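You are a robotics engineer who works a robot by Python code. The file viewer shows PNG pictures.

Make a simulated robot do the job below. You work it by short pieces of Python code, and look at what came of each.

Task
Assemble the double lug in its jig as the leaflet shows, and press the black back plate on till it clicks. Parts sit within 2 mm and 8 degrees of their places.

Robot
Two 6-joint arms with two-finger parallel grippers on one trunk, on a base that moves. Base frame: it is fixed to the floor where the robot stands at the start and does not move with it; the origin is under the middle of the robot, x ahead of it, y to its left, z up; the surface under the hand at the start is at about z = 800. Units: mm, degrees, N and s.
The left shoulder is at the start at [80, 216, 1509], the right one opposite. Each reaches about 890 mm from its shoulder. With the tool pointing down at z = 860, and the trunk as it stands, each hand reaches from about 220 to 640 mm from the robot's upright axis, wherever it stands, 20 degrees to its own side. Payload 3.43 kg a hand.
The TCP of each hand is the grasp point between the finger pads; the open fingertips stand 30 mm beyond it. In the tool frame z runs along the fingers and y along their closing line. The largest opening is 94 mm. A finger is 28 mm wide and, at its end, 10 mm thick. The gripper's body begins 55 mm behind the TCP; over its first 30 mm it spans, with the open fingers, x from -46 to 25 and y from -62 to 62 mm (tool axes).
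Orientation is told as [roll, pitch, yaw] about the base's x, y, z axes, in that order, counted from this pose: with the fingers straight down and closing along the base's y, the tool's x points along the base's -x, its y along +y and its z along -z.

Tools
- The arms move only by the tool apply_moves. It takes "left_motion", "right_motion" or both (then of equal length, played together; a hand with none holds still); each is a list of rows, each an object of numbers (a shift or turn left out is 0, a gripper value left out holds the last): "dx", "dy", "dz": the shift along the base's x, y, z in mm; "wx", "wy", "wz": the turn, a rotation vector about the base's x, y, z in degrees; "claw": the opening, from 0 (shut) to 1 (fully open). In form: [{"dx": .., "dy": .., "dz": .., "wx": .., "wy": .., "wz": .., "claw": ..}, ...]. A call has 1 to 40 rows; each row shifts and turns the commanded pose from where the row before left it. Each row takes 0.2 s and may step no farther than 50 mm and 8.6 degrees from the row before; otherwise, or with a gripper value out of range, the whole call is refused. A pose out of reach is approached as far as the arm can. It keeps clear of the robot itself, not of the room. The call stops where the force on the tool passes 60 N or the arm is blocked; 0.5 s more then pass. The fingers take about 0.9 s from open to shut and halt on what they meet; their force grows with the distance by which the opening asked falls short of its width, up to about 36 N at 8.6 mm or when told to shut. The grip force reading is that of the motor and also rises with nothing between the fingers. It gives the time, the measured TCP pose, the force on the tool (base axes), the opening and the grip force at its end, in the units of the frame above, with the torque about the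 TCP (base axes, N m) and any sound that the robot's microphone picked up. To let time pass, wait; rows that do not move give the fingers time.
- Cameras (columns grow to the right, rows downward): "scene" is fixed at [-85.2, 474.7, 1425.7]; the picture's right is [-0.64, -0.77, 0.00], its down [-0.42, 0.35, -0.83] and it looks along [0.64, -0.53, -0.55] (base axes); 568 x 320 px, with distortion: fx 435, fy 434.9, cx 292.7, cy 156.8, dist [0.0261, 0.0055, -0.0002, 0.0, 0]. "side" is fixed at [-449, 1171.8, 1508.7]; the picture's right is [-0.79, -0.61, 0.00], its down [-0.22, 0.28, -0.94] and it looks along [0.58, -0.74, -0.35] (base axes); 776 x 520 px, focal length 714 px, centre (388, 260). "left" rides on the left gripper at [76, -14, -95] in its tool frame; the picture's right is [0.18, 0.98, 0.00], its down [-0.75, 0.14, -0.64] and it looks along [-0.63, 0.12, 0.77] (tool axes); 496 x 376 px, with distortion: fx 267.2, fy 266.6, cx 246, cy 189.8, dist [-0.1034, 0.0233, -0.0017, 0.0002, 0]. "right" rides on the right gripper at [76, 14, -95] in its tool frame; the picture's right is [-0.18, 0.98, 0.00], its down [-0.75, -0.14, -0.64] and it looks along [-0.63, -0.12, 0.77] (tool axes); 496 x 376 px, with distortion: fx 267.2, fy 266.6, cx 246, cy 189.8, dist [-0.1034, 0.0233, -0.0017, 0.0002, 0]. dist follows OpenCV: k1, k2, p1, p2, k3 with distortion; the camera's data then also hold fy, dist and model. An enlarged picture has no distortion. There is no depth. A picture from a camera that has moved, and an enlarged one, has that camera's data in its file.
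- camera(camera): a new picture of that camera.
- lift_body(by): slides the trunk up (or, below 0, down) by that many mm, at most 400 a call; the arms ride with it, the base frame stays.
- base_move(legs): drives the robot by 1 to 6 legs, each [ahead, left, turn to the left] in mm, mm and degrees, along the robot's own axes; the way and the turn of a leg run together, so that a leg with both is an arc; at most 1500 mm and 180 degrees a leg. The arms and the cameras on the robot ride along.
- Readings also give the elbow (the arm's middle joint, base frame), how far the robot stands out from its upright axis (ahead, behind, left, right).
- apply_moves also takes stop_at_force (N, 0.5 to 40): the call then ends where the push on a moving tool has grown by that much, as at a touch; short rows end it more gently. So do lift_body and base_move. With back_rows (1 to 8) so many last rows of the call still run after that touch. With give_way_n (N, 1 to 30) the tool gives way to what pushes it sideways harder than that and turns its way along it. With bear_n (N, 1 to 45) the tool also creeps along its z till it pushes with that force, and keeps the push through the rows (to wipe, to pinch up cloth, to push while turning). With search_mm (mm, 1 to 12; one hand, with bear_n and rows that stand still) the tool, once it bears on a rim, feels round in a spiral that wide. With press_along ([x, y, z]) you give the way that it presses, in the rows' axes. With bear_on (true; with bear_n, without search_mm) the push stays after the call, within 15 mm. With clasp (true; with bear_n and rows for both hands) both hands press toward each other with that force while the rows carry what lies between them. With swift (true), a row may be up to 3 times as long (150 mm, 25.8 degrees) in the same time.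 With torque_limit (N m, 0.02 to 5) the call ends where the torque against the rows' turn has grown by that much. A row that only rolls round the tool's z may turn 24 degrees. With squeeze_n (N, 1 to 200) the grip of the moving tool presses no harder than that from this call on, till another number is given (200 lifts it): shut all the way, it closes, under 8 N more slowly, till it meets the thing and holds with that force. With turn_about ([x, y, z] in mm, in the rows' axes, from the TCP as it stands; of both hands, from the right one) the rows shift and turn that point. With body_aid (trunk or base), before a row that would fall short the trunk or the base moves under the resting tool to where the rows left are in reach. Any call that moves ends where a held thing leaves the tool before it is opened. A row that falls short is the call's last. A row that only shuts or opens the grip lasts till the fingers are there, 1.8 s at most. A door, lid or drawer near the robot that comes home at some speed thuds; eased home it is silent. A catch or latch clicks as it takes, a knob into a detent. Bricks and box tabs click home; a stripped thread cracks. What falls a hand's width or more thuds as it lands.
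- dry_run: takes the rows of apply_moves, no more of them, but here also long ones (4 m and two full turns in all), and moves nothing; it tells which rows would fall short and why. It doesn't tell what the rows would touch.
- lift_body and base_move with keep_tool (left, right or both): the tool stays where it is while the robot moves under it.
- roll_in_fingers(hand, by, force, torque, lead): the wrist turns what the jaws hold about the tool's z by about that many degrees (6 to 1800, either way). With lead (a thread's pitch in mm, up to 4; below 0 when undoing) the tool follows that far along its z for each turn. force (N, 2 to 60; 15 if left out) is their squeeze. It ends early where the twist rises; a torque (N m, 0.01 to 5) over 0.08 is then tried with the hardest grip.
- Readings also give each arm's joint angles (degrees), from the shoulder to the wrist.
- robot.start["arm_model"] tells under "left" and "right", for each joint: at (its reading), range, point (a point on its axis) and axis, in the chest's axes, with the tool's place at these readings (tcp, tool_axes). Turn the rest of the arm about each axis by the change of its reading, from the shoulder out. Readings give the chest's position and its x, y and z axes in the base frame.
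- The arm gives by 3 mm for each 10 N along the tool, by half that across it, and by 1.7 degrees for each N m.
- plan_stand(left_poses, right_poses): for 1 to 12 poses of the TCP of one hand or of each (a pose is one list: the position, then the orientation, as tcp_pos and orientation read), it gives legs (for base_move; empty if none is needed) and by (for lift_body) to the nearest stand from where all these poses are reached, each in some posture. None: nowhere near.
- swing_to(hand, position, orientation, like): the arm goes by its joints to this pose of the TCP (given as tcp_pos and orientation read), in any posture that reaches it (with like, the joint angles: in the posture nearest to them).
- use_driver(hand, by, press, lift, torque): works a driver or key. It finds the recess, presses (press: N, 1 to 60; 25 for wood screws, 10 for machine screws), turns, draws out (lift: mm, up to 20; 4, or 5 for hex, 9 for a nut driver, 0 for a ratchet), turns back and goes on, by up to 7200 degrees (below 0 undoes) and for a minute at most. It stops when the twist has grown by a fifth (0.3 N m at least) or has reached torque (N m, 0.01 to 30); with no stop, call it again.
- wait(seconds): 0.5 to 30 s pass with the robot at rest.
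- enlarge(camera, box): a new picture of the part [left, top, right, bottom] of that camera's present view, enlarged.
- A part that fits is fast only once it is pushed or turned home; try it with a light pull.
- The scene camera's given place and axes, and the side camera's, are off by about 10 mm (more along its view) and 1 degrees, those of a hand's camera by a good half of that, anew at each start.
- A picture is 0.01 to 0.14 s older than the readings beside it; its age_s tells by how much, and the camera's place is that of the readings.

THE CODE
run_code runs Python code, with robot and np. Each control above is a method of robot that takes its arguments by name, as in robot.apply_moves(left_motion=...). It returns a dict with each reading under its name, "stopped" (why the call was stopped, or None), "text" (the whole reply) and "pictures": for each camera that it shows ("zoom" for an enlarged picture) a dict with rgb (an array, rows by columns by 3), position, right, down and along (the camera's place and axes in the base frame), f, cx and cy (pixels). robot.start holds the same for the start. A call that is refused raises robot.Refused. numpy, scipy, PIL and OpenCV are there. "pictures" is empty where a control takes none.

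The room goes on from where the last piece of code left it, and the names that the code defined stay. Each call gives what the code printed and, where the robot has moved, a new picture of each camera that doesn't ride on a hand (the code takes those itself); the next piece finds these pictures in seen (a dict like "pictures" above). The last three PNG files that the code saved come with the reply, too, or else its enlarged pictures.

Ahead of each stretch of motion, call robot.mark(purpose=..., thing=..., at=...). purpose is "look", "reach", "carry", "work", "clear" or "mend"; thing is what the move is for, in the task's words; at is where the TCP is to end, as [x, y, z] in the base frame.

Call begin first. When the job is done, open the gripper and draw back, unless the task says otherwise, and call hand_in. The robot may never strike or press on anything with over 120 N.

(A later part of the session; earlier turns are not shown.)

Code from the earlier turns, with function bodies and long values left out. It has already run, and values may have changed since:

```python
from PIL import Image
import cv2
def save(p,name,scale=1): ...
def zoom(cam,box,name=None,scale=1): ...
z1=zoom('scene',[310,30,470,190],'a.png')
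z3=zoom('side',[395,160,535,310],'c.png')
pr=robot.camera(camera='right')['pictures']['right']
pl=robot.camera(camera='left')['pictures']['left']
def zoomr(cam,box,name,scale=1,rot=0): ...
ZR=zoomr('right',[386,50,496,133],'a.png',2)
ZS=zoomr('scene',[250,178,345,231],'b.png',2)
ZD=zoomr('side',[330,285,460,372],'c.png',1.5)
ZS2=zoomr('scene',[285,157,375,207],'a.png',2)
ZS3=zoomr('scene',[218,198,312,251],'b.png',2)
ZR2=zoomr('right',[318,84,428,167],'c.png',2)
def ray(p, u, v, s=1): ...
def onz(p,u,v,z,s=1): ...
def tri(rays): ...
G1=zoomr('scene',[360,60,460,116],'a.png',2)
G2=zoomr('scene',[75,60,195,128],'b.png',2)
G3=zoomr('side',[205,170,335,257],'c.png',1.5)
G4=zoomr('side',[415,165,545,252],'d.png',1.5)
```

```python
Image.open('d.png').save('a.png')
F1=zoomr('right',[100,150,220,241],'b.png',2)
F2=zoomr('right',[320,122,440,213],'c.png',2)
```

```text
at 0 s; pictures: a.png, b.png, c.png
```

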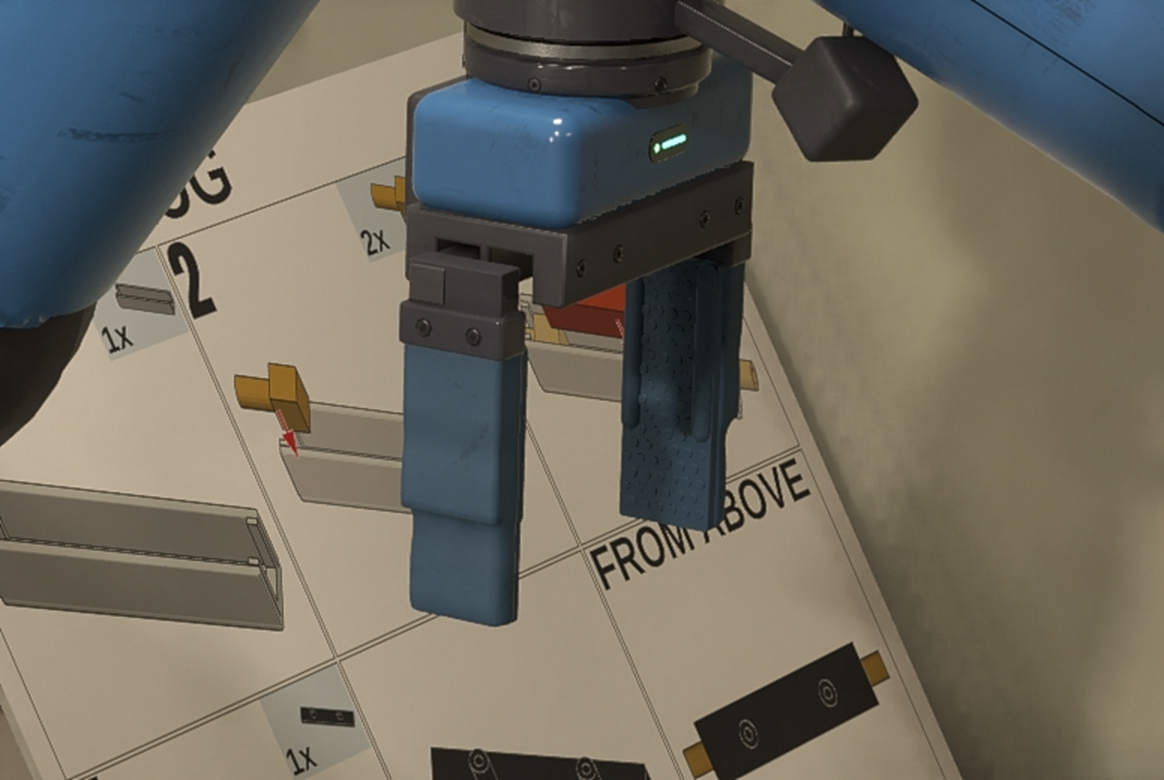

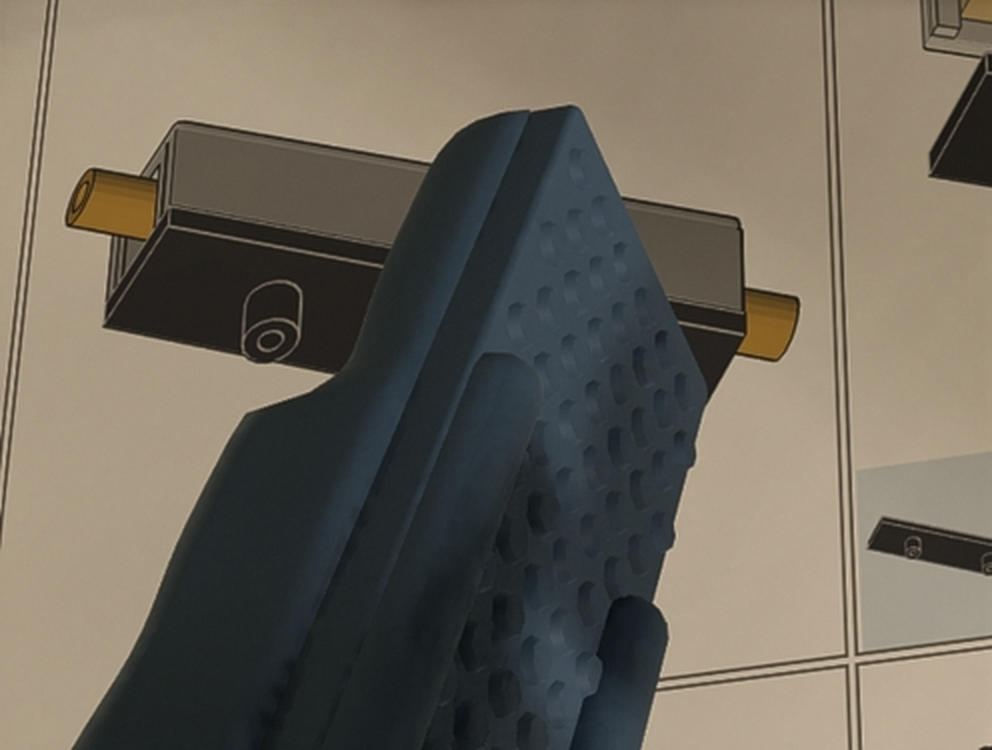

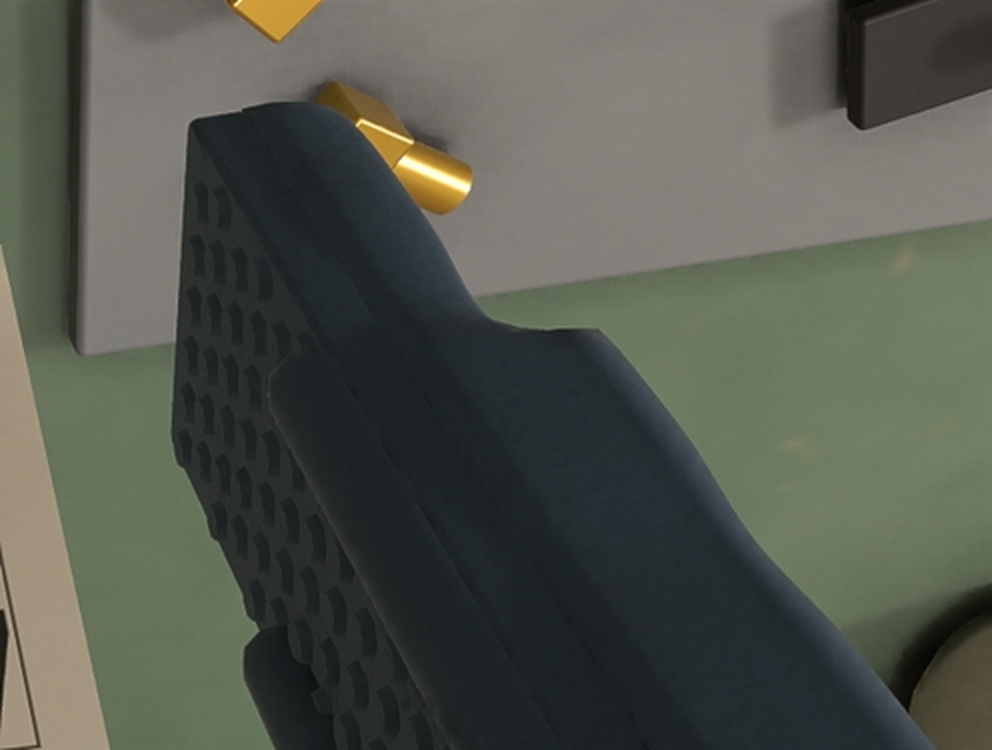

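```python
from scipy.spatial.transform import Rotation as Rot
from scipy.optimize import least_squares
R0=np.diag([-1.,1,-1])
def toolR(o): return Rot.from_euler('xyz',o,degrees=True).as_matrix()@R0
def camR(p): 
    M=np.array([p['right'],p['down'],p['along']],float).T
    U,_,V=np.linalg.svd(M); return U@V
def corr(p,d):
    R=camR(p); return np.array(p['position'],float)+R@d[:3], R@Rot.from_rotvec(np.radians(d[3:6])).as_matrix()
def proj(p,X,d,s=1):
    o,R=corr(p,d); q=(np.asarray(X,float)-o)@R
    x=q[...,0]/q[...,2]; y=q[...,1]/q[...,2]
    if 'dist' in p:
        k1,k2,p1,p2,k3=p['dist']; r2=x*x+y*y; g=1+k1*r2+k2*r2*r2
        x,y=x*g+2*p1*x*y+p2*(r2+2*x*x), y*g+p1*(r2+2*y*y)+2*p2*x*y
    u=x*p['f']+p['cx']; v=y*p.get('fy',p['f'])+p['cy']
    return np.stack([(u+.5)*s-.5,(v+.5)*s-.5],-1)
S0=robot.start
TR0=(np.array(S0['right_tcp_pos']),toolR(S0['right_orientation']))
TL0=(np.array(S0['left_tcp_pos']),toolR(S0['left_orientation']))
OBS=[] # cam, pic, scale, name, toolpose or None, u, v
def add(cam,p,s,T=None,**kw):
    for k,(u,v) in kw.items(): OBS.append((cam,p,s,k,T,u,v))
# gripper points: tip corners t{x sign}{y sign}; screws s1..s4 from +y to -y
add('scene',G1,2,TR0,tpm=(697,514),tmm=(585,465),s1=(530,184),s2=(595,160),s3=(748,103),s4=(808,80))
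add('scene',G2,2,TL0,tpm=(904,440),tmm=(841,389),tpp=(402,590),s1=(360,95),s2=(466,71),s3=(712,13))
add('side',G3,1.5,TL0,tpm=(784,555),tmm=(700,534),tpp=(465,665),s1=(495,242),s2=(558,224),s3=(705,183),s4=(764,166))
add('side',G4,1.5,TR0,tpm=(708,530),tmm=(621,514),s1=(581,268),s2=(618,253),s3=(704,219),s4=(739,205))
add('right',F1,2,TR0,tpm=(577,104),tmm=(708,394))
add('right',F2,2,TR0,tpp=(190,121),tmp=(172,440))
add('right',pr,2,TR0,s4=(216,646),s3=(339,641),s2=(689,611),s1=(841,591))
add('left',pl,2,TL0,s4=(73,525),s3=(252,552),s2=(671,599),s1=(815,608),tpm=(287,220),tmm=(291,316),tpp=(662,288))
# world points
add('right',ZR,2,hA=(248,372),hB=(218,515),jA=(133,278),jB=(94,537),j1=(423,232),j2=(730,171),b1=(533,672),b2=(902,549),hD=(962,385))
add('scene',ZS,2,hA=(885,171),hB=(808,118),hC=(469,386),hD=(391,325),jA=(944,250),j1=(793,328),j2=(623,421),jC=(459,506),jD=(324,396),b1=(440,151),b2=(268,283))
add('side',ZD,1.5,hA=(808,246),hB=(744,226),hC=(571,377),hD=(503,355),jA=(853,301),j1=(767,350),j2=(671,406),jC=(580,459),jD=(457,420),b1=(487,277),b2=(401,353),mA=(1106,245),mB=(693,121),mC=(451,635),mD=(17,477),o1=(212,481),o2=(240,462),o3=(471,520),o4=(445,542))
add('scene',ZS2,2,mA=(970,453),mB=(461,112),na1=(598,256),na2=(660,258),na3=(658,300),na4=(595,297),nb1=(484,242),nb2=(424,245),nb3=(416,205),nb4=(476,202))
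add('scene',ZS3,2,mC=(555,585),mD=(104,149),o1=(310,254),o2=(366,215),o3=(632,392),o4=(581,433))
add('right',ZR2,2,na1=(316,377),na2=(265,337),na3=(339,265),na4=(391,306),mB=(105,716),nb1=(409,460),nb2=(465,485))
add('right',pr,2,mA=(661,127))
add('side',ZD,1.5,na1=(829,162),na2=(871,159),na3=(878,177),na4=(835,180),nb1=(751,164),nb2=(712,169),nb3=(695,151),nb4=(734,147))
CAMS=['scene','side','right','left']
def gp(name,g):
    w,gy,zt,xs,y1,y2,zs=g
    if name[0]=='t': return np.array([w*(1 if name[1]=='p' else -1),gy*(1 if name[2]=='p' else -1),zt])
    return np.array([xs,[y1,y2,-y2,-y1][int(name[1])-1],zs])
def bundle(verbose=True):
    global D,GP,W
    names=sorted({o[3] for o in OBS if o[4] is None})
    W0=[]
    for n in names:
        rs=[ray(o[1],o[5],o[6],o[2]) for o in OBS if o[3]==n and o[4] is None]
        o,d=rs[0]; W0.append(o+d*(815-o[2])/d[2])
    g0=np.array([13.5,47.2,30,25,48,27,-62.])
    x0=np.concatenate([np.zeros(24),g0,np.ravel(W0)])
    def res(x,full=False):
        Dd={c:x[6*i:6*i+6] for i,c in enumerate(CAMS)}; g=x[24:31]; Wp=dict(zip(names,x[31:].reshape(-1,3)))
        r=[]
        for cam,p,s,n,T,u,v in OBS:
            if T is None: X=Wp[n]
            else:
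                q=gp(n,g)
                if len(T)>2 and n[0]=='t': q[1]-=np.sign(q[1])*(94-T[2])/2
                X=T[0]+T[1]@q
            dist=np.linalg.norm(X-p['position'])
            sig=np.hypot(1.5,(0.2 if T is None else 0.4)*p['f']*s/dist)
            e=proj(p,X,Dd[cam],s)-[u,v]
            r.append(e/sig)
            if full and np.abs(e/sig).max()>1.5: print(cam,n,e,sig)
        for c in CAMS:
            k=1 if c in('scene','side') else .5
            r.append(Dd[c]/(np.array([8,8,15,.8,.8,.8])*k))
        r.append((g[:3]-g0[:3])/[1,.5,.3])
        for grp in (['hA','hB','hC','hD'],['jA','jB','jC','jD','j1','j2'],['mA','mB','mC','mD'],['o1','o2','o3','o4'],['na1','na2','na3','na4','nb1','nb2','nb3','nb4'],['b1','b2']):
            z=np.array([Wp[n][2] for n in grp if n in Wp]); r.append((z-z.mean())/.1)
        return np.concatenate(r)
    sol=least_squares(res,x0)
    x=sol.x; D={c:x[6*i:6*i+6] for i,c in enumerate(CAMS)}; GP=x[24:31]; W=dict(zip(names,x[31:].reshape(-1,3)))
    sd=np.sqrt(np.diag(np.linalg.inv(sol.jac.T@sol.jac)))
    if verbose:
        res(x,True); print('cost',sol.cost,len(sol.fun)); print(D); print(GP); print(sd[12:18])
        for i,n in enumerate(names): print(n,W[n],sd[31+3*i:34+3*i])
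bundle()
```

```text
right jA [3.85 3.59] 1.8603913720795944
scene jA [ 3.62 -1.42] 1.8466445817083732
side jA [2.54 0.81] 1.684444181912378
cost 37.33395784818629 277
{'scene': array([  1.24,  11.38, -17.43,   0.09,  -0.15,  -1.12]), 'side': array([ 0.6 , -5.87, -3.9 ,  0.52, -0.78,  0.42]), 'right': array([-5.5 , -9.78, -3.64, -0.17, -0.31,  0.1 ]), 'left': array([ 5.99,  0.78,  6.38,  0.6 , -0.33, -0.37])}
[ 13.65  47.82  29.96  24.21  39.38  21.59 -63.93]
[0.31 0.45 0.54 0.14 0.12 0.09]
b1 [501.57   3.79 825.47] [0.72 0.51 0.62]
b2 [490.29  52.46 825.46] [0.76 0.52 0.62]
hA [441.49 -54.07 830.06] [0.63 0.44 0.56]
hB [462.46 -53.74 830.07] [0.65 0.45 0.56]
hC [441.33  45.08 830.07] [0.75 0.55 0.57]
hD [462.54  45.89 830.11] [0.74 0.5  0.57]
j1 [432.88 -24.38 813.  ] [0.68 0.46 0.57]
j2 [432.59  16.18 812.94] [0.72 0.48 0.58]
jA [432.51 -63.06 812.87] [0.65 0.45 0.57]
jB [471.75 -62.18 812.94] [0.74 0.51 0.58]
jC [432.71  53.56 812.95] [0.78 0.53 0.58]
jD [470.82  54.46 812.94] [0.83 0.56 0.58]
mA [ 407.29 -142.74  807.03] [0.63 0.62 0.65]
mB [ 546.12 -143.06  807.04] [0.77 0.58 0.65]
mC [407.11 135.48 807.04] [0.75 0.51 0.65]
mD [545.5  135.68 807.03] [0.85 0.58 0.65]
na1 [ 479.91 -116.85  821.53] [0.62 0.47 0.56]
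na2 [ 471.92 -124.88  821.58] [0.61 0.47 0.56]
na3 [ 462.67 -115.31  821.6 ] [0.6  0.46 0.56]
na4 [ 470.67 -107.19  821.56] [0.61 0.46 0.56]
nb1 [ 496.11 -102.45  821.58] [0.64 0.49 0.57]
nb2 [502.36 -93.39 821.55] [0.65 0.5  0.57]
nb3 [ 512.99 -100.44  821.57] [0.78 0.67 0.57]
nb4 [ 506.64 -109.88  821.56] [0.77 0.67 0.57]
o1 [485.69 130.21 821.04] [0.94 0.61 0.74]
o2 [487.92 117.2  821.03] [0.94 0.63 0.74]
o3 [423.63 107.33 821.03] [0.86 0.61 0.74]
o4 [421.13 119.85 821.02] [0.86 0.6  0.74]
at 0 s; pictures: none, as the robot has not moved
```

```python
def cray(cam,p,u,v,s=1):
    o,d=ray(p,u,v,s); R=camR(p); o2,R2=corr(p,D[cam]); return o2,R2@R.T@d
def cz(cam,p,u,v,z,s=1):
    o,d=cray(cam,p,u,v,s); return o+d*(z-o[2])/d[2]
print('leaflet front-left bottom',tri([cray('scene',z1,213,297),cray('side',z3,309,503)]), cz('right',pr,620,214,802,2))
print('front right bottom',tri([cray('scene',z1,415,195),cray('side',z3,596,341),cray('right',pr,50,324,2)]))
print('foot back-left',tri([cray('scene',z1,111,233),cray('side',z3,100,444)]))
print('grid',tri([cray('side',z3,346,271),cray('right',pr,406,463,2)]))
print('grid left',tri([cray('side',z3,237,320),cray('right',pr,668,431,2),cray('scene',z1,180,185)]))
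print('stem A tip',cz('right',ZR2,211,220,814.3,2), cz('scene',ZS2,746,317,814.3,2))
print('stem B tip',cz('scene',ZS2,334,258,814.3,2),cz('side',ZD,646,191,814.3,1.5),cz('right',ZR2,512,537,814.3,2))
print(tri([cray('right',ZR2,211,220,2), cray('scene',ZS2,746,317,2)]))
P1=tri([cray('scene',z1,213,297),cray('side',z3,309,503),cray('right',pr,620,214,2)])[0]
P2=tri([cray('scene',z1,415,195),cray('side',z3,596,341),cray('right',pr,50,324,2)])[0]
P3=tri([cray('side',z3,346,271),cray('right',pr,406,463,2)])[0]
nL=np.cross(P2-P1,P3-P1);nL/=np.linalg.norm(nL); nL*=np.sign(nL[2]);print(P1,nL)
def onpl(o,d): return o+d*((P1-o)@nL)/(d@nL)
print('top right',onpl(*cray('scene',z1,345,0)),'top', onpl(*cray('scene',z1,290,13)),onpl(*cray('scene',z1,180,42)),'left',onpl(*cray('scene',z1,151,90)))
```

```text
leaflet front-left bottom (array([ 460.76, -173.04,  801.16]), [0.03878994237990097, 0.03878994237991549]) [ 456.91 -167.93  802.  ]
front right bottom (array([ 457.43, -592.67,  801.47]), [1.5144464699594011, 1.1766236456056813, 0.7712836922241644])
foot back-left (array([ 649.7 , -169.84,  800.69]), [0.3905863784056822, 0.3905863784056386])
grid (array([ 522.91, -309.88,  926.28]), [0.4807322959055537, 0.4807322959053331])
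grid left (array([ 523.58, -168.4 ,  928.31]), [1.7132833613068876, 1.1952582977773054, 2.7966313732913943])
stem A tip [ 456.   -131.13  814.3 ] [ 455.62 -132.24  814.3 ]
stem B tip [516.96 -83.74 814.3 ] [517.48 -84.19 814.3 ] [517.91 -82.01 814.3 ]
(array([ 455.29, -131.5 ,  815.1 ]), [0.31631531791514167, 0.3163153179153746])
[ 456.73 -168.23  804.45] [-0.88 -0.    0.47]
top right [ 597.69 -537.67 1063.26] top [ 599.03 -422.97 1066.91] [ 599.75 -224.76 1070.26] left [ 579.16 -162.42 1032.53]
at 0 s; pictures: none, as the robot has not moved
```

```python
LAST=robot.start
def pose(r=None):
    r=r or LAST; return np.array(r['right_tcp_pos'],float),toolR(r['right_orientation'])
def show(r):
    print({k:r[k] for k in r if k.startswith('right_') or k in('stopped','time')})
    extra=[l for l in r['text'].split('\n') if not l.startswith(('left_','right_','chest','trunk','robot x','stands','time'))]
    print(extra)
def mkrows(pts,oris,claws=None):
    p,R=pose(); rows=[]
    for i,(q,Rq) in enumerate(zip(pts,oris)):
        w=np.degrees(Rot.from_matrix(Rq@R.T).as_rotvec()); d=q-p
        row=dict(dx=d[0],dy=d[1],dz=d[2],wx=w[0],wy=w[1],wz=w[2])
        if claws is not None and claws[i] is not None: row['claw']=claws[i]
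        rows.append({k:float(v) for k,v in row.items()}); p,R=q,Rq
    return rows
def ease(n,a=0.25):
    t=(np.arange(n)+.5)/n; v=np.minimum(1,np.minimum(t,1-t)/a); return np.cumsum(v)/v.sum()
def path(way,ori=None,n=10,gap=None,turn=(0,1),gspan=(0,1),a=0.25):
    # smooth (Bezier) path through control points; turn and claw spread over parts of it
    from math import comb
    p,R=pose(); C=np.array([p]+[np.array(w,float) for w in way]); m=len(C)-1
    s=ease(n,a); pts=[sum(comb(m,k)*t**k*(1-t)**(m-k)*C[k] for k in range(m+1)) for t in s]
    rv=np.zeros(3) if ori is None else Rot.from_matrix(toolR(ori)@R.T).as_rotvec()
    f=np.clip((s-turn[0])/(turn[1]-turn[0]),0,1)
    oris=[Rot.from_rotvec(rv*t).as_matrix()@R for t in f]
    cl=None
    if gap is not None:
        g0=min(LAST['right_finger_gap'],94); h=np.clip((s-gspan[0])/(gspan[1]-gspan[0]),0,1)
        cl=[None if t<=0 else float(np.clip((g0+(gap-g0)*t)/94,0,1)) for t in h]
    return mkrows(pts,oris,cl)
def run(rows,**kw):
    global LAST
    LAST=robot.apply_moves(right_motion=rows,**kw); show(LAST); return LAST
tgt=[453,-134.6,872]
rows=path([[425,-150,980],tgt],[0,0,-134.7],n=20,gap=24,gspan=(0,.7),a=.18)
print(robot.dry_run(right_motion=rows)['text'])
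robot.mark(purpose='reach',thing='first brass nut',at=[453,-134.6,839])
r=run(rows)
print(r['pictures'].keys())
p1=robot.camera(camera='right')['pictures']['right']; save(p1,'a.png',2); T1=pose()+(r['right_finger_gap'],)
print(T1[1].T@(p1['position']-T1[0]), T1[1].T@camR(p1))
```

```text
every row is in reach
{'stopped': None, 'time': 4.3, 'right_tcp_pos': [452.2, -134.9, 870.0], 'right_orientation': [-0.1, -0.2, -134.4], 'right_ft_force': [-0.1, 0.4, 0.2], 'right_wrist_torque': [-0.01, 0.04, 0.01], 'right_finger_gap': 23.1, 'right_grip_force': 0.1, 'right_joint angles': [-12.3, 5.5, 0.0, 77.7, 0.0, -83.4, 146.8], 'right_elbow': [150.3, -200.9, 1153.6]}
["right joints allow a turn about the tool's z of: [20.0, -320.0]"]
dict_keys([])
[ 76.51  14.85 -97.99] [[-0.19 -0.75 -0.63]
 [ 0.98 -0.14 -0.12]
 [ 0.   -0.64  0.77]]
at 4 s; pictures: scene, side, a.png
```

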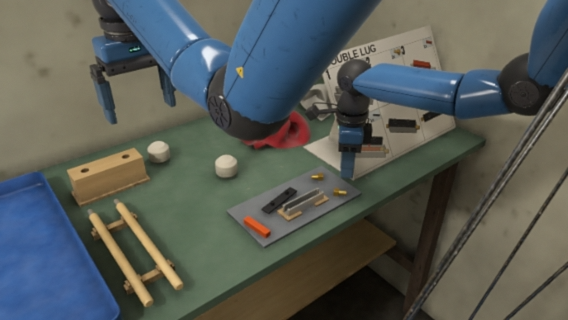

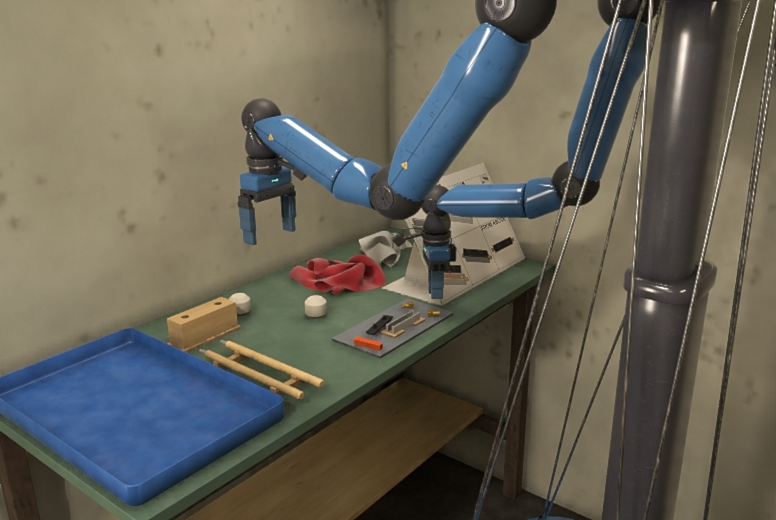

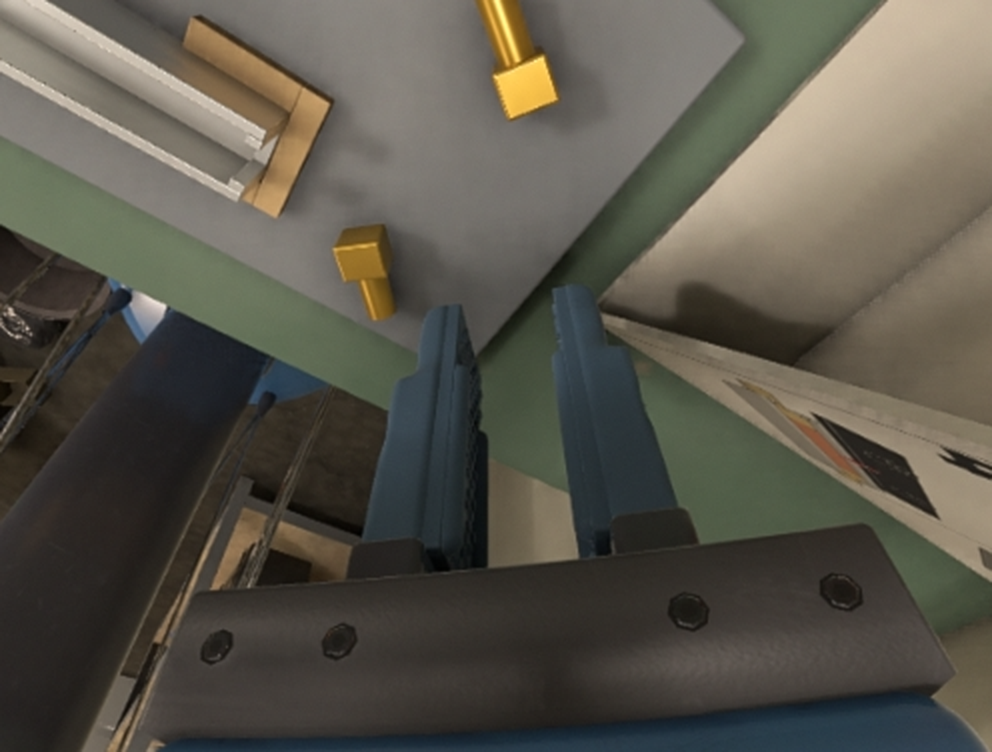

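```python
rc=robot.camera(camera='right'); print(rc['text']); print(rc.keys())
p1=rc['pictures']['right']; print(p1['position'])
A1=zoomr('right',[140,95,240,171],'a.png',2)
A2=zoomr('scene',[285,155,380,208],'b.png',2)
A3=zoomr('side',[360,255,490,342],'c.png',1.5)
print(A1['position'])
```

```text
taken
dict_keys(['stopped', 'text', 'taken', 'pictures'])
[516.7 -90.5 967.7]
[516.7 -90.5 967.7]
at 4 s; pictures: a.png, b.png, c.png
```

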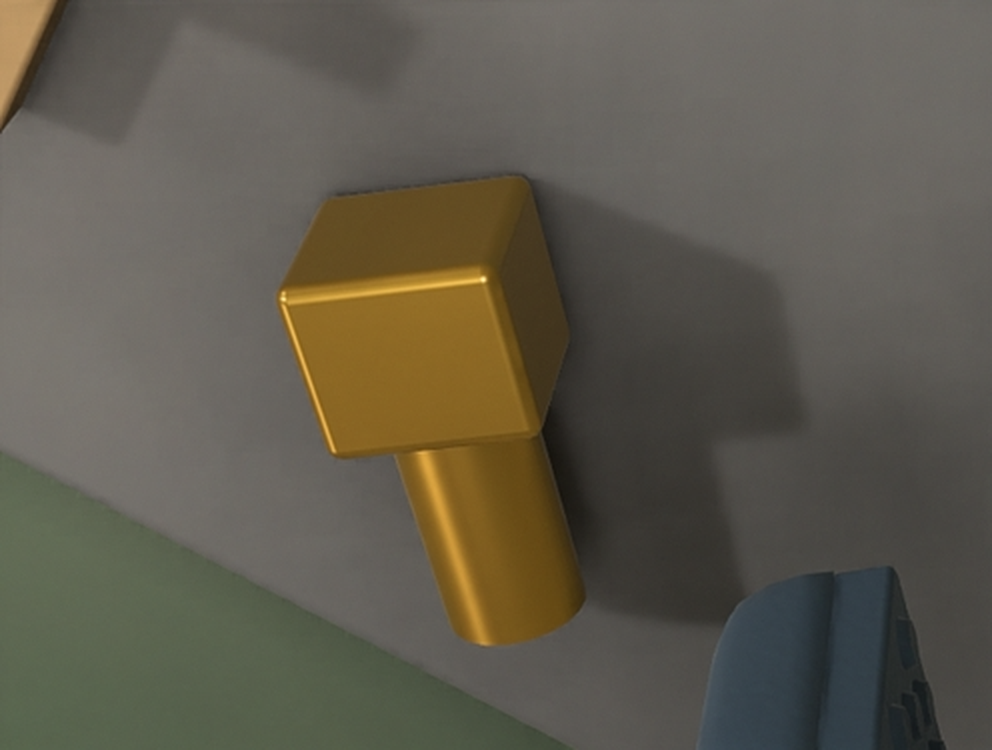

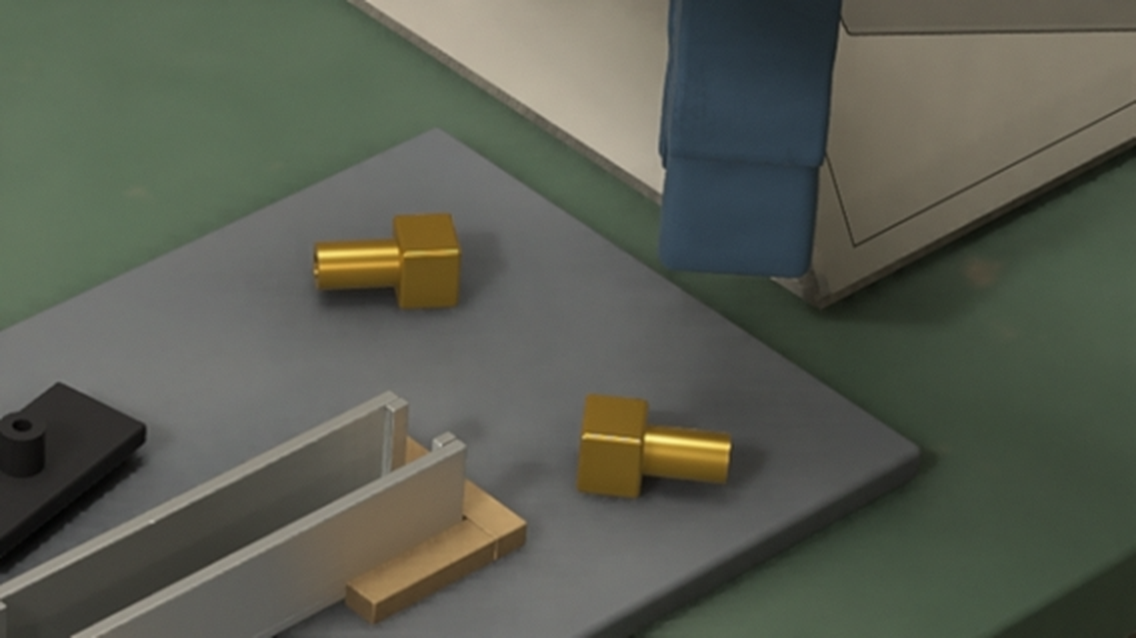

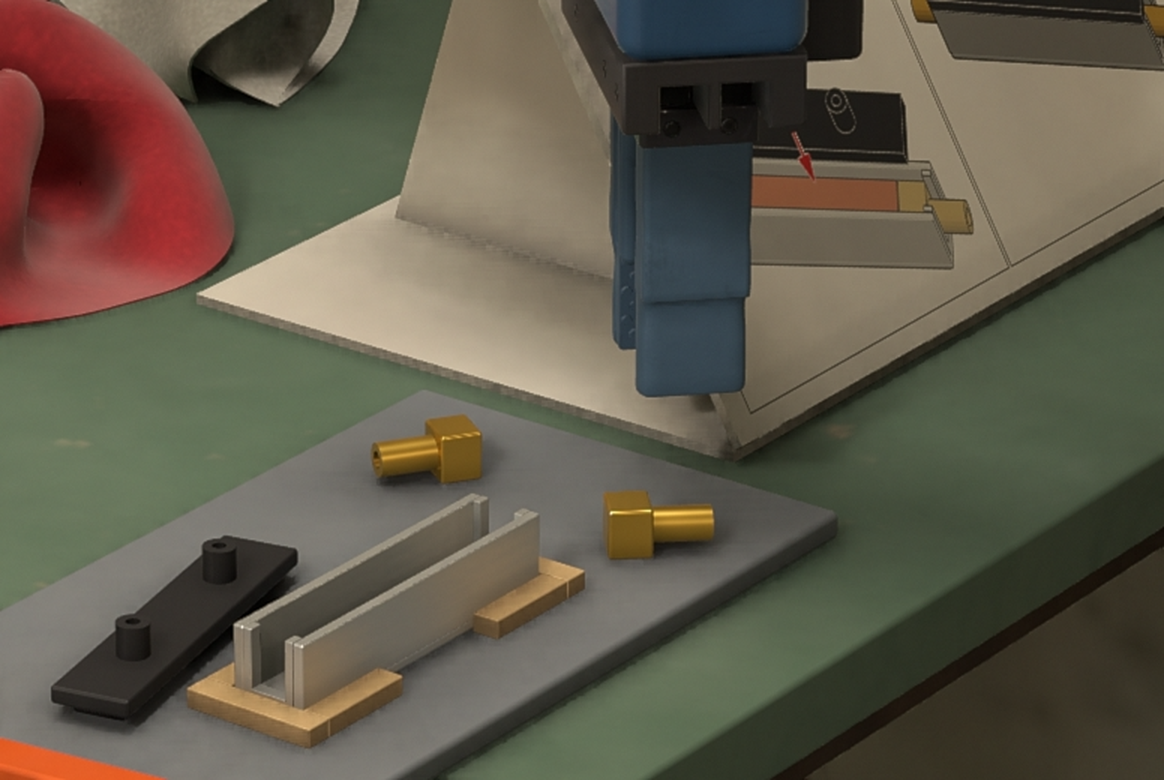

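```python
RHE=TR0[1].T@camR(pr); THE=TR0[1].T@(pr['position']-TR0[0])
def tpose(p):
    R=camR(p)@RHE.T; return np.array(p['position'])-R@THE,R
def eul(R): return Rot.from_matrix(R@R0).as_euler('xyz',degrees=True)
T1=tpose(p1)+(23.1,); print(T1[0],eul(T1[1]))
A4=zoomr('right',[80,38,176,111],'a.png',2)
A5=zoomr('right',[215,0,305,68],'b.png',2)
A6=zoomr('right',[205,130,305,206],'c.png',2)
```

```text
[ 452.63 -134.94  871.92] [  -0.29   -0.19 -134.55]
at 4 s; pictures: a.png, b.png, c.png
```

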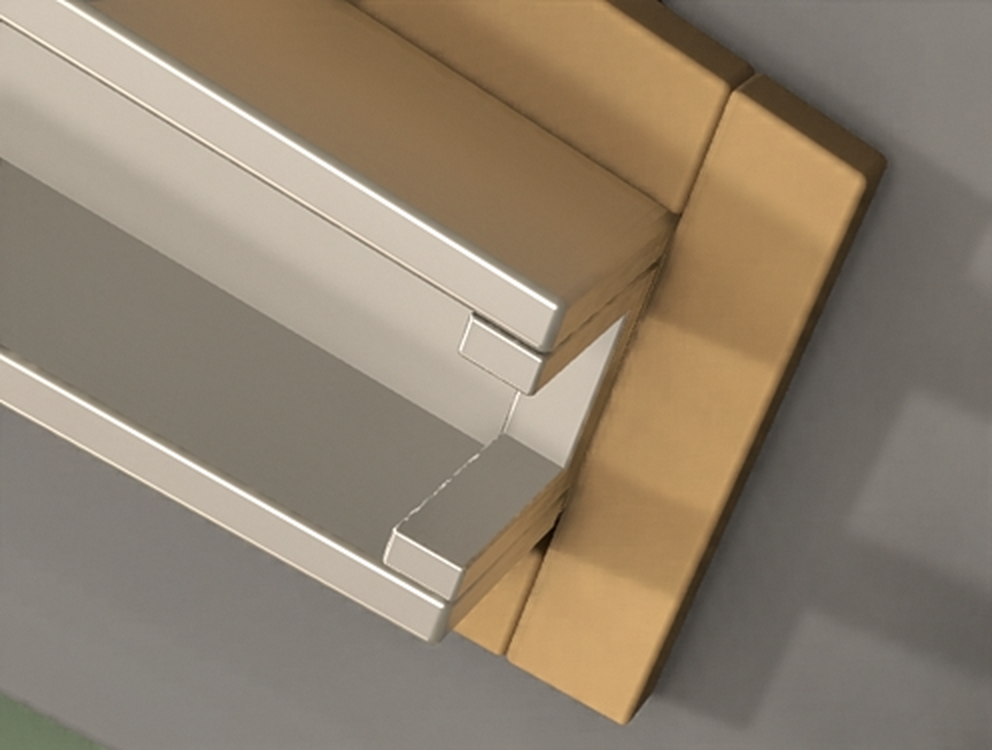

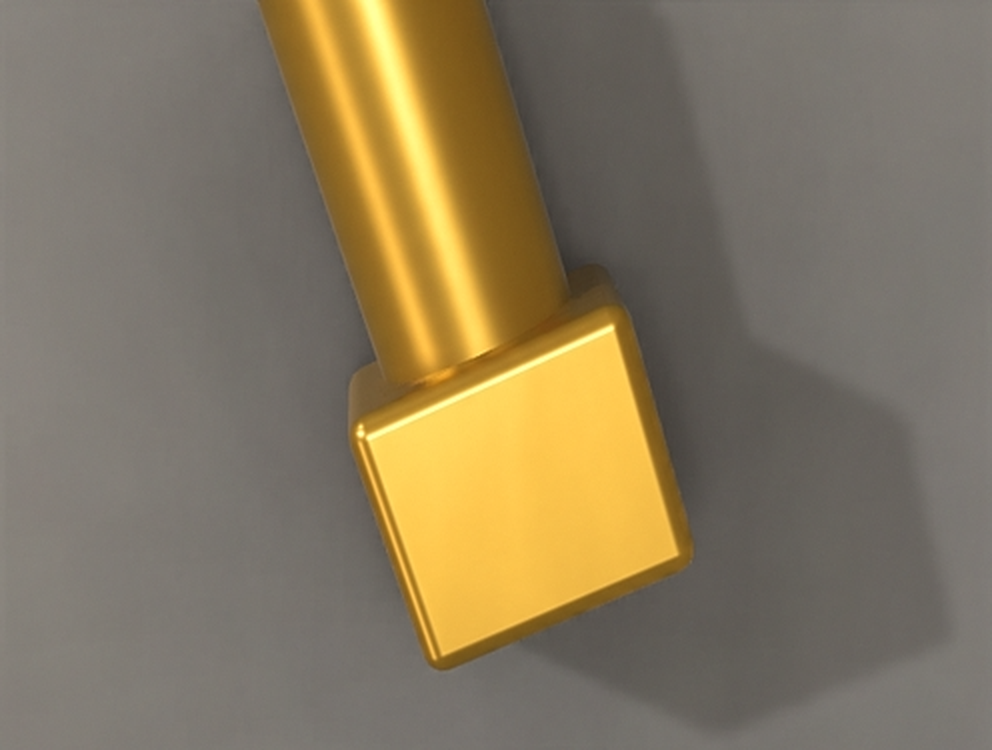

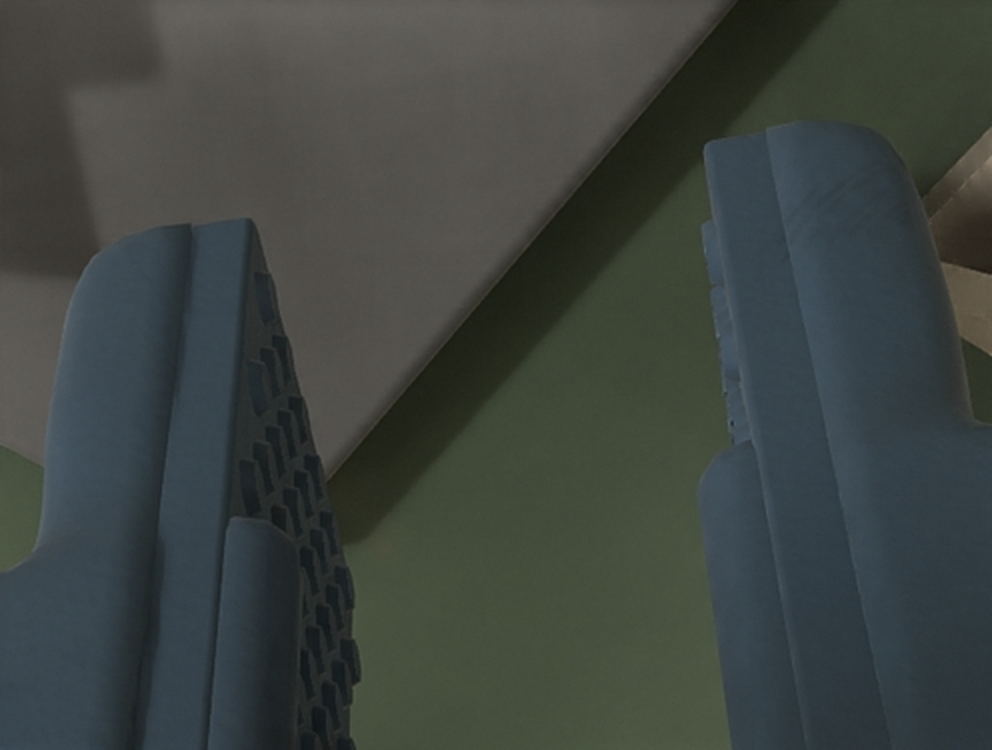

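```python
add('right',A4,2,hB=(563,304),hA=(435,645),jB=(867,177),jA=(626,723),pA=(394,527),pB=(459,350),pA2=(463,571),pB2=(531,396))
add('right',ZR,2,pA=(270,404),pB=(251,474),pA2=(243,408),pB2=(224,480))
add('right',A5,2,nb2=(352,424),nb3=(622,303),nb4=(692,564),nb1=(432,673))
add('right',A6,2,T1,tpm=(251,217),tpp=(704,141))
add('right',A1,2,nc4=(279,293),nc1=(493,272),nc2=(538,437),nc3=(335,459))
add('scene',A2,2,nc1=(588,394),nc2=(648,399),nc3=(644,440),nc4=(582,434))
add('side',A3,1.5,nc1=(604,491),nc2=(648,491),nc3=(653,511),nc4=(608,512))
add('right',p1,2,mB=(744,40))
OBS=[o for o in OBS if not(o[3]=='jA' and o[1] is ZR)]
GROUPS=[['hA','hB','hC','hD','pA','pB','pA2','pB2','pC','pD','pC2','pD2'],['jA','jB','jC','jD','j1','j2'],['mA','mB','mC','mD'],['o1','o2','o3','o4'],['na1','na2','na3','na4','nb1','nb2','nb3','nb4','nc1','nc2','nc3','nc4'],['b1','b2']]
def skey(p): return tuple(np.round(p['position'],1))
def stn(p,e):
    # camera-frame correction for a tool pose error e (base axes, about the TCP)
    R=camR(p); t=tpose(p)[0]; w=np.radians(e[3:])
    return np.concatenate([R.T@(e[:3]+np.cross(w,p['position']-t)),R.T@e[3:]])
def bundle(verbose=True,only=None):
    global D,GP,W,ST
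    names=sorted({o[3] for o in OBS if o[4] is None})
    sts=list({skey(o[1]):o[1] for o in OBS if o[0]=='right'}.items())
    W0=[]
    for n in names:
        if n in W: W0.append(W[n]); continue
        rs=[cray(o[0],o[1],o[5],o[6],o[2]) for o in OBS if o[3]==n and o[4] is None]
        o,d=rs[0]; W0.append(o+d*(820-o[2])/d[2])
    g0=np.array([13.5,47.6,30,25,40,22,-62.]); nw=31+3*len(names)
    x0=np.concatenate([np.concatenate([D[c] for c in CAMS]),g0,np.ravel(W0),np.zeros(6*len(sts))])
    def res(x,full=False):
        Dd={c:x[6*i:6*i+6] for i,c in enumerate(CAMS)}; g=x[24:31]; Wp=dict(zip(names,x[31:nw].reshape(-1,3)))
        E=x[nw:].reshape(-1,6); Sd={k:stn(p,e) for (k,p),e in zip(sts,E)}
        r=[(E/[.25,.25,.25,.1,.1,.1]).ravel()]
        for cam,p,s,n,T,u,v in OBS:
            d=Dd[cam]
            if T is None:
                X=Wp[n]
                if cam=='right': d=d+Sd[skey(p)]
            else:
                q=gp(n,g)
                if len(T)>2 and n[0]=='t': q[1]-=np.sign(q[1])*(94-T[2])/2
                X=T[0]+T[1]@q
            dist=np.linalg.norm(X-p['position'])
            sig=np.hypot(1.5,(0.2 if T is None or cam=='right' else 0.4)*p['f']*s/dist)
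            e=proj(p,X,d,s)-[u,v]
            r.append(e/sig)
            if full and np.abs(e/sig).max()>1.8: print(cam,n,e,sig)
        for c in CAMS:
            k=1 if c in('scene','side') else .6
            r.append(Dd[c]/(np.array([8,8,15,.8,.8,.8])*k))
        r.append((g[:3]-g0[:3])/[1,.5,.3])
        for grp in GROUPS:
            z=np.array([Wp[n][2] for n in grp if n in Wp]); r.append((z-z.mean())/.1)
        return np.concatenate(r)
    sol=least_squares(res,x0,max_nfev=6)
    x=sol.x; D={c:x[6*i:6*i+6] for i,c in enumerate(CAMS)}; GP=x[24:31]; W=dict(zip(names,x[31:nw].reshape(-1,3)))
    ST={k:e for (k,p),e in zip(sts,x[nw:].reshape(-1,6))}
    sd=np.sqrt(np.diag(np.linalg.inv(sol.jac.T@sol.jac)))
    if verbose:
        res(x,True); print('cost',sol.cost,len(sol.fun)); print(D); print(GP); print(sd[12:18]); print(list(ST.values()))
        for i,n in enumerate(names):
            if only is None or n.startswith(only): print(n,W[n],sd[31+3*i:34+3*i])
bundle()
```

```text
cost 38.79416482561148 357
{'scene': array([  0.5 ,  10.38, -17.63,   0.03,  -0.09,  -1.14]), 'side': array([-0.76, -7.73, -3.45,  0.46, -0.72,  0.37]), 'right': array([-5.71, -9.56, -4.28, -0.04, -0.26,  0.06]), 'left': array([ 6.06,  0.92,  5.95,  0.66, -0.35, -0.39])}
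[ 13.75  47.98  29.97  24.38  39.44  21.63 -64.27]
[0.23 0.38 0.4  0.13 0.09 0.08]
[array([ 0.07,  0.01, -0.04, -0.01, -0.03, -0.03]), array([ 0.23,  0.34, -0.11,  0.03, -0.05,  0.  ])]
b1 [500.82   3.93 825.9 ] [0.4  0.33 0.47]
b2 [489.53  52.61 825.9 ] [0.43 0.34 0.47]
hA [440.65 -53.88 830.58] [0.32 0.24 0.42]
hB [461.92 -53.68 830.53] [0.31 0.24 0.42]
hC [440.72  45.23 830.57] [0.53 0.44 0.43]
hD [461.8   46.03 830.61] [0.42 0.32 0.42]
j1 [432.1  -24.27 813.66] [0.37 0.29 0.43]
j2 [431.82  16.29 813.6 ] [0.4  0.3  0.43]
jA [432.09 -62.23 813.61] [0.34 0.26 0.43]
jB [470.81 -62.28 813.63] [0.31 0.26 0.44]
jC [431.93  53.85 813.64] [0.54 0.44 0.44]
jD [469.96  54.77 813.63] [0.55 0.45 0.44]
mA [ 406.62 -142.6   807.49] [0.43 0.5  0.53]
mB [ 545.13 -142.79  807.49] [0.37 0.36 0.53]
mC [406.62 135.52 807.5 ] [0.61 0.45 0.54]
mD [544.75 135.78 807.49] [0.61 0.5  0.54]
na1 [ 479.17 -116.72  821.96] [0.33 0.3  0.44]
na2 [ 471.18 -124.74  822.01] [0.33 0.3  0.44]
na3 [ 461.95 -115.18  822.03] [0.32 0.29 0.44]
na4 [ 469.93 -107.05  821.99] [0.33 0.3  0.44]
nb1 [ 495.13 -102.45  822.04] [0.27 0.27 0.44]
nb2 [501.63 -93.16 821.97] [0.28 0.27 0.44]
nb3 [ 512.67 -100.55  821.97] [0.28 0.3  0.44]
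nb4 [ 506.15 -110.05  821.97] [0.28 0.3  0.44]
nc1 [446.2  -90.88 822.  ] [0.32 0.27 0.43]
nc2 [437.68 -98.38 822.  ] [0.32 0.27 0.43]
nc3 [428.94 -88.56 822.02] [0.33 0.27 0.43]
nc4 [437.61 -80.89 822.02] [0.33 0.26 0.43]
o1 [484.94 130.4  821.64] [0.74 0.56 0.66]
o2 [487.16 117.4  821.62] [0.74 0.57 0.66]
o3 [423.   107.51 821.62] [0.69 0.57 0.66]
o4 [420.51 120.01 821.62] [0.7  0.56 0.66]
pA [445.89 -49.98 830.61] [0.33 0.25 0.43]
pA2 [445.68 -53.78 830.62] [0.33 0.25 0.43]
pB [456.68 -50.03 830.54] [0.32 0.25 0.43]
pB2 [456.66 -53.86 830.57] [0.32 0.25 0.43]
at 4 s; pictures: none, as the robot has not moved
```

```python
def dd(cam,p):
    d=D[cam]
    if cam=='right' and skey(p) in ST: d=d+stn(p,ST[skey(p)])
    return d
def cray(cam,p,u,v,s=1):
    o,d=ray(p,u,v,s); R=camR(p); o2,R2=corr(p,dd(cam,p)); return o2,R2@R.T@d
def cpl(cam,p,u,v,P,n,s=1):
    o,d=cray(cam,p,u,v,s); n=np.array(n,float); return o+d*((np.array(P)-o)@n)/(d@n)
for uv in [(474,313),(0,20),(546,354),(384,562),(0,347),(447,602)]: print(uv,cz('right',A4,*uv,830.58,2))
for uv in [(565,466),(504,434)]: print('sill',cpl('right',A4,*uv,[445.85,0,0],[1,0,0],2))
for uv in [(0,160),(486,444)]: print('floor',cpl('right',A4,*uv,[443.6,0,0],[1,0,0],2))
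print('sill far',cpl('right',ZR,869,281,[0,42.2,0],[0,1,0],2),cpl('right',ZR,860,318,[0,42.2,0],[0,1,0],2),cpl('right',ZR,845,334,[0,42.2,0],[0,1,0],2))
def boxlines(c,yaw,L,Wd,z0,z1):
    a=np.radians(yaw); u=np.array([np.cos(a),np.sin(a),0]); v=np.array([-u[1],u[0],0]); c=np.array([c[0],c[1],0.])
    P=[c+u*L/2*i+v*Wd/2*j for i,j in((1,1),(1,-1),(-1,-1),(-1,1))]; Z=np.array([0,0,1.]); Ls=[]
    for i in range(4):
        Ls+= [np.array([P[i]+Z*z,P[(i+1)%4]+Z*z]) for z in(z0,z1)]+[np.array([P[i]+Z*z0,P[i]+Z*z1])]
    return Ls
def nutlines(c,yaw,z0=807.8,L=12,Wd=14,H=14.3,sl=16,sr=5):
    a=np.radians(yaw); u=np.array([np.cos(a),np.sin(a),0]); v=np.array([-u[1],u[0],0]); Ls=boxlines(c,yaw,L,Wd,z0,z0+H)
    t=np.linspace(0,2*np.pi,30)[:,None]; cc=np.array([c[0],c[1],z0+H/2])
    for k in (L/2,L/2+sl/2,L/2+sl): Ls.append(cc+u*k+sr*(np.cos(t)*v+np.sin(t)*np.array([0,0,1])))
    return Ls
def overlay(cam,p,Ls,name,s=2,col=(0,255,255)):
    im=np.array(Image.fromarray(np.asarray(p['rgb']).astype(np.uint8)).resize((int(p['rgb'].shape[1]*s),int(p['rgb'].shape[0]*s)),Image.LANCZOS))
    for L in Ls:
        q=proj(p,L,dd(cam,p),s); cv2.polylines(im,[np.round(q*16).astype(np.int32)],False,col,1,cv2.LINE_AA,4)
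    Image.fromarray(im).save(name)
NL=nutlines([437.6,-89.7],-138.7)+nutlines([503.9,-101.55],55.6)
overlay('right',A1,NL,'a.png');overlay('scene',A2,NL,'b.png');overlay('right',A5,NL,'c.png')
```

```text
(474, 313) [459.07 -50.13 830.58]
(0, 20) [459.15 -27.2  830.58]
(546, 354) [459.22 -53.84 830.58]
(384, 562) [443.53 -50.09 830.58]
(0, 347) [443.35 -30.34 830.58]
(447, 602) [443.3  -53.62 830.58]
sill [445.85 -53.68 813.94]
sill [445.85 -50.16 814.45]
floor [443.6  -21.75 812.95]
floor [443.6  -49.04 812.37]
sill far [451.87  42.2  812.92] [456.82  42.2  813.98] [459.58  42.2  812.56]
at 4 s; pictures: a.png, b.png, c.png
```

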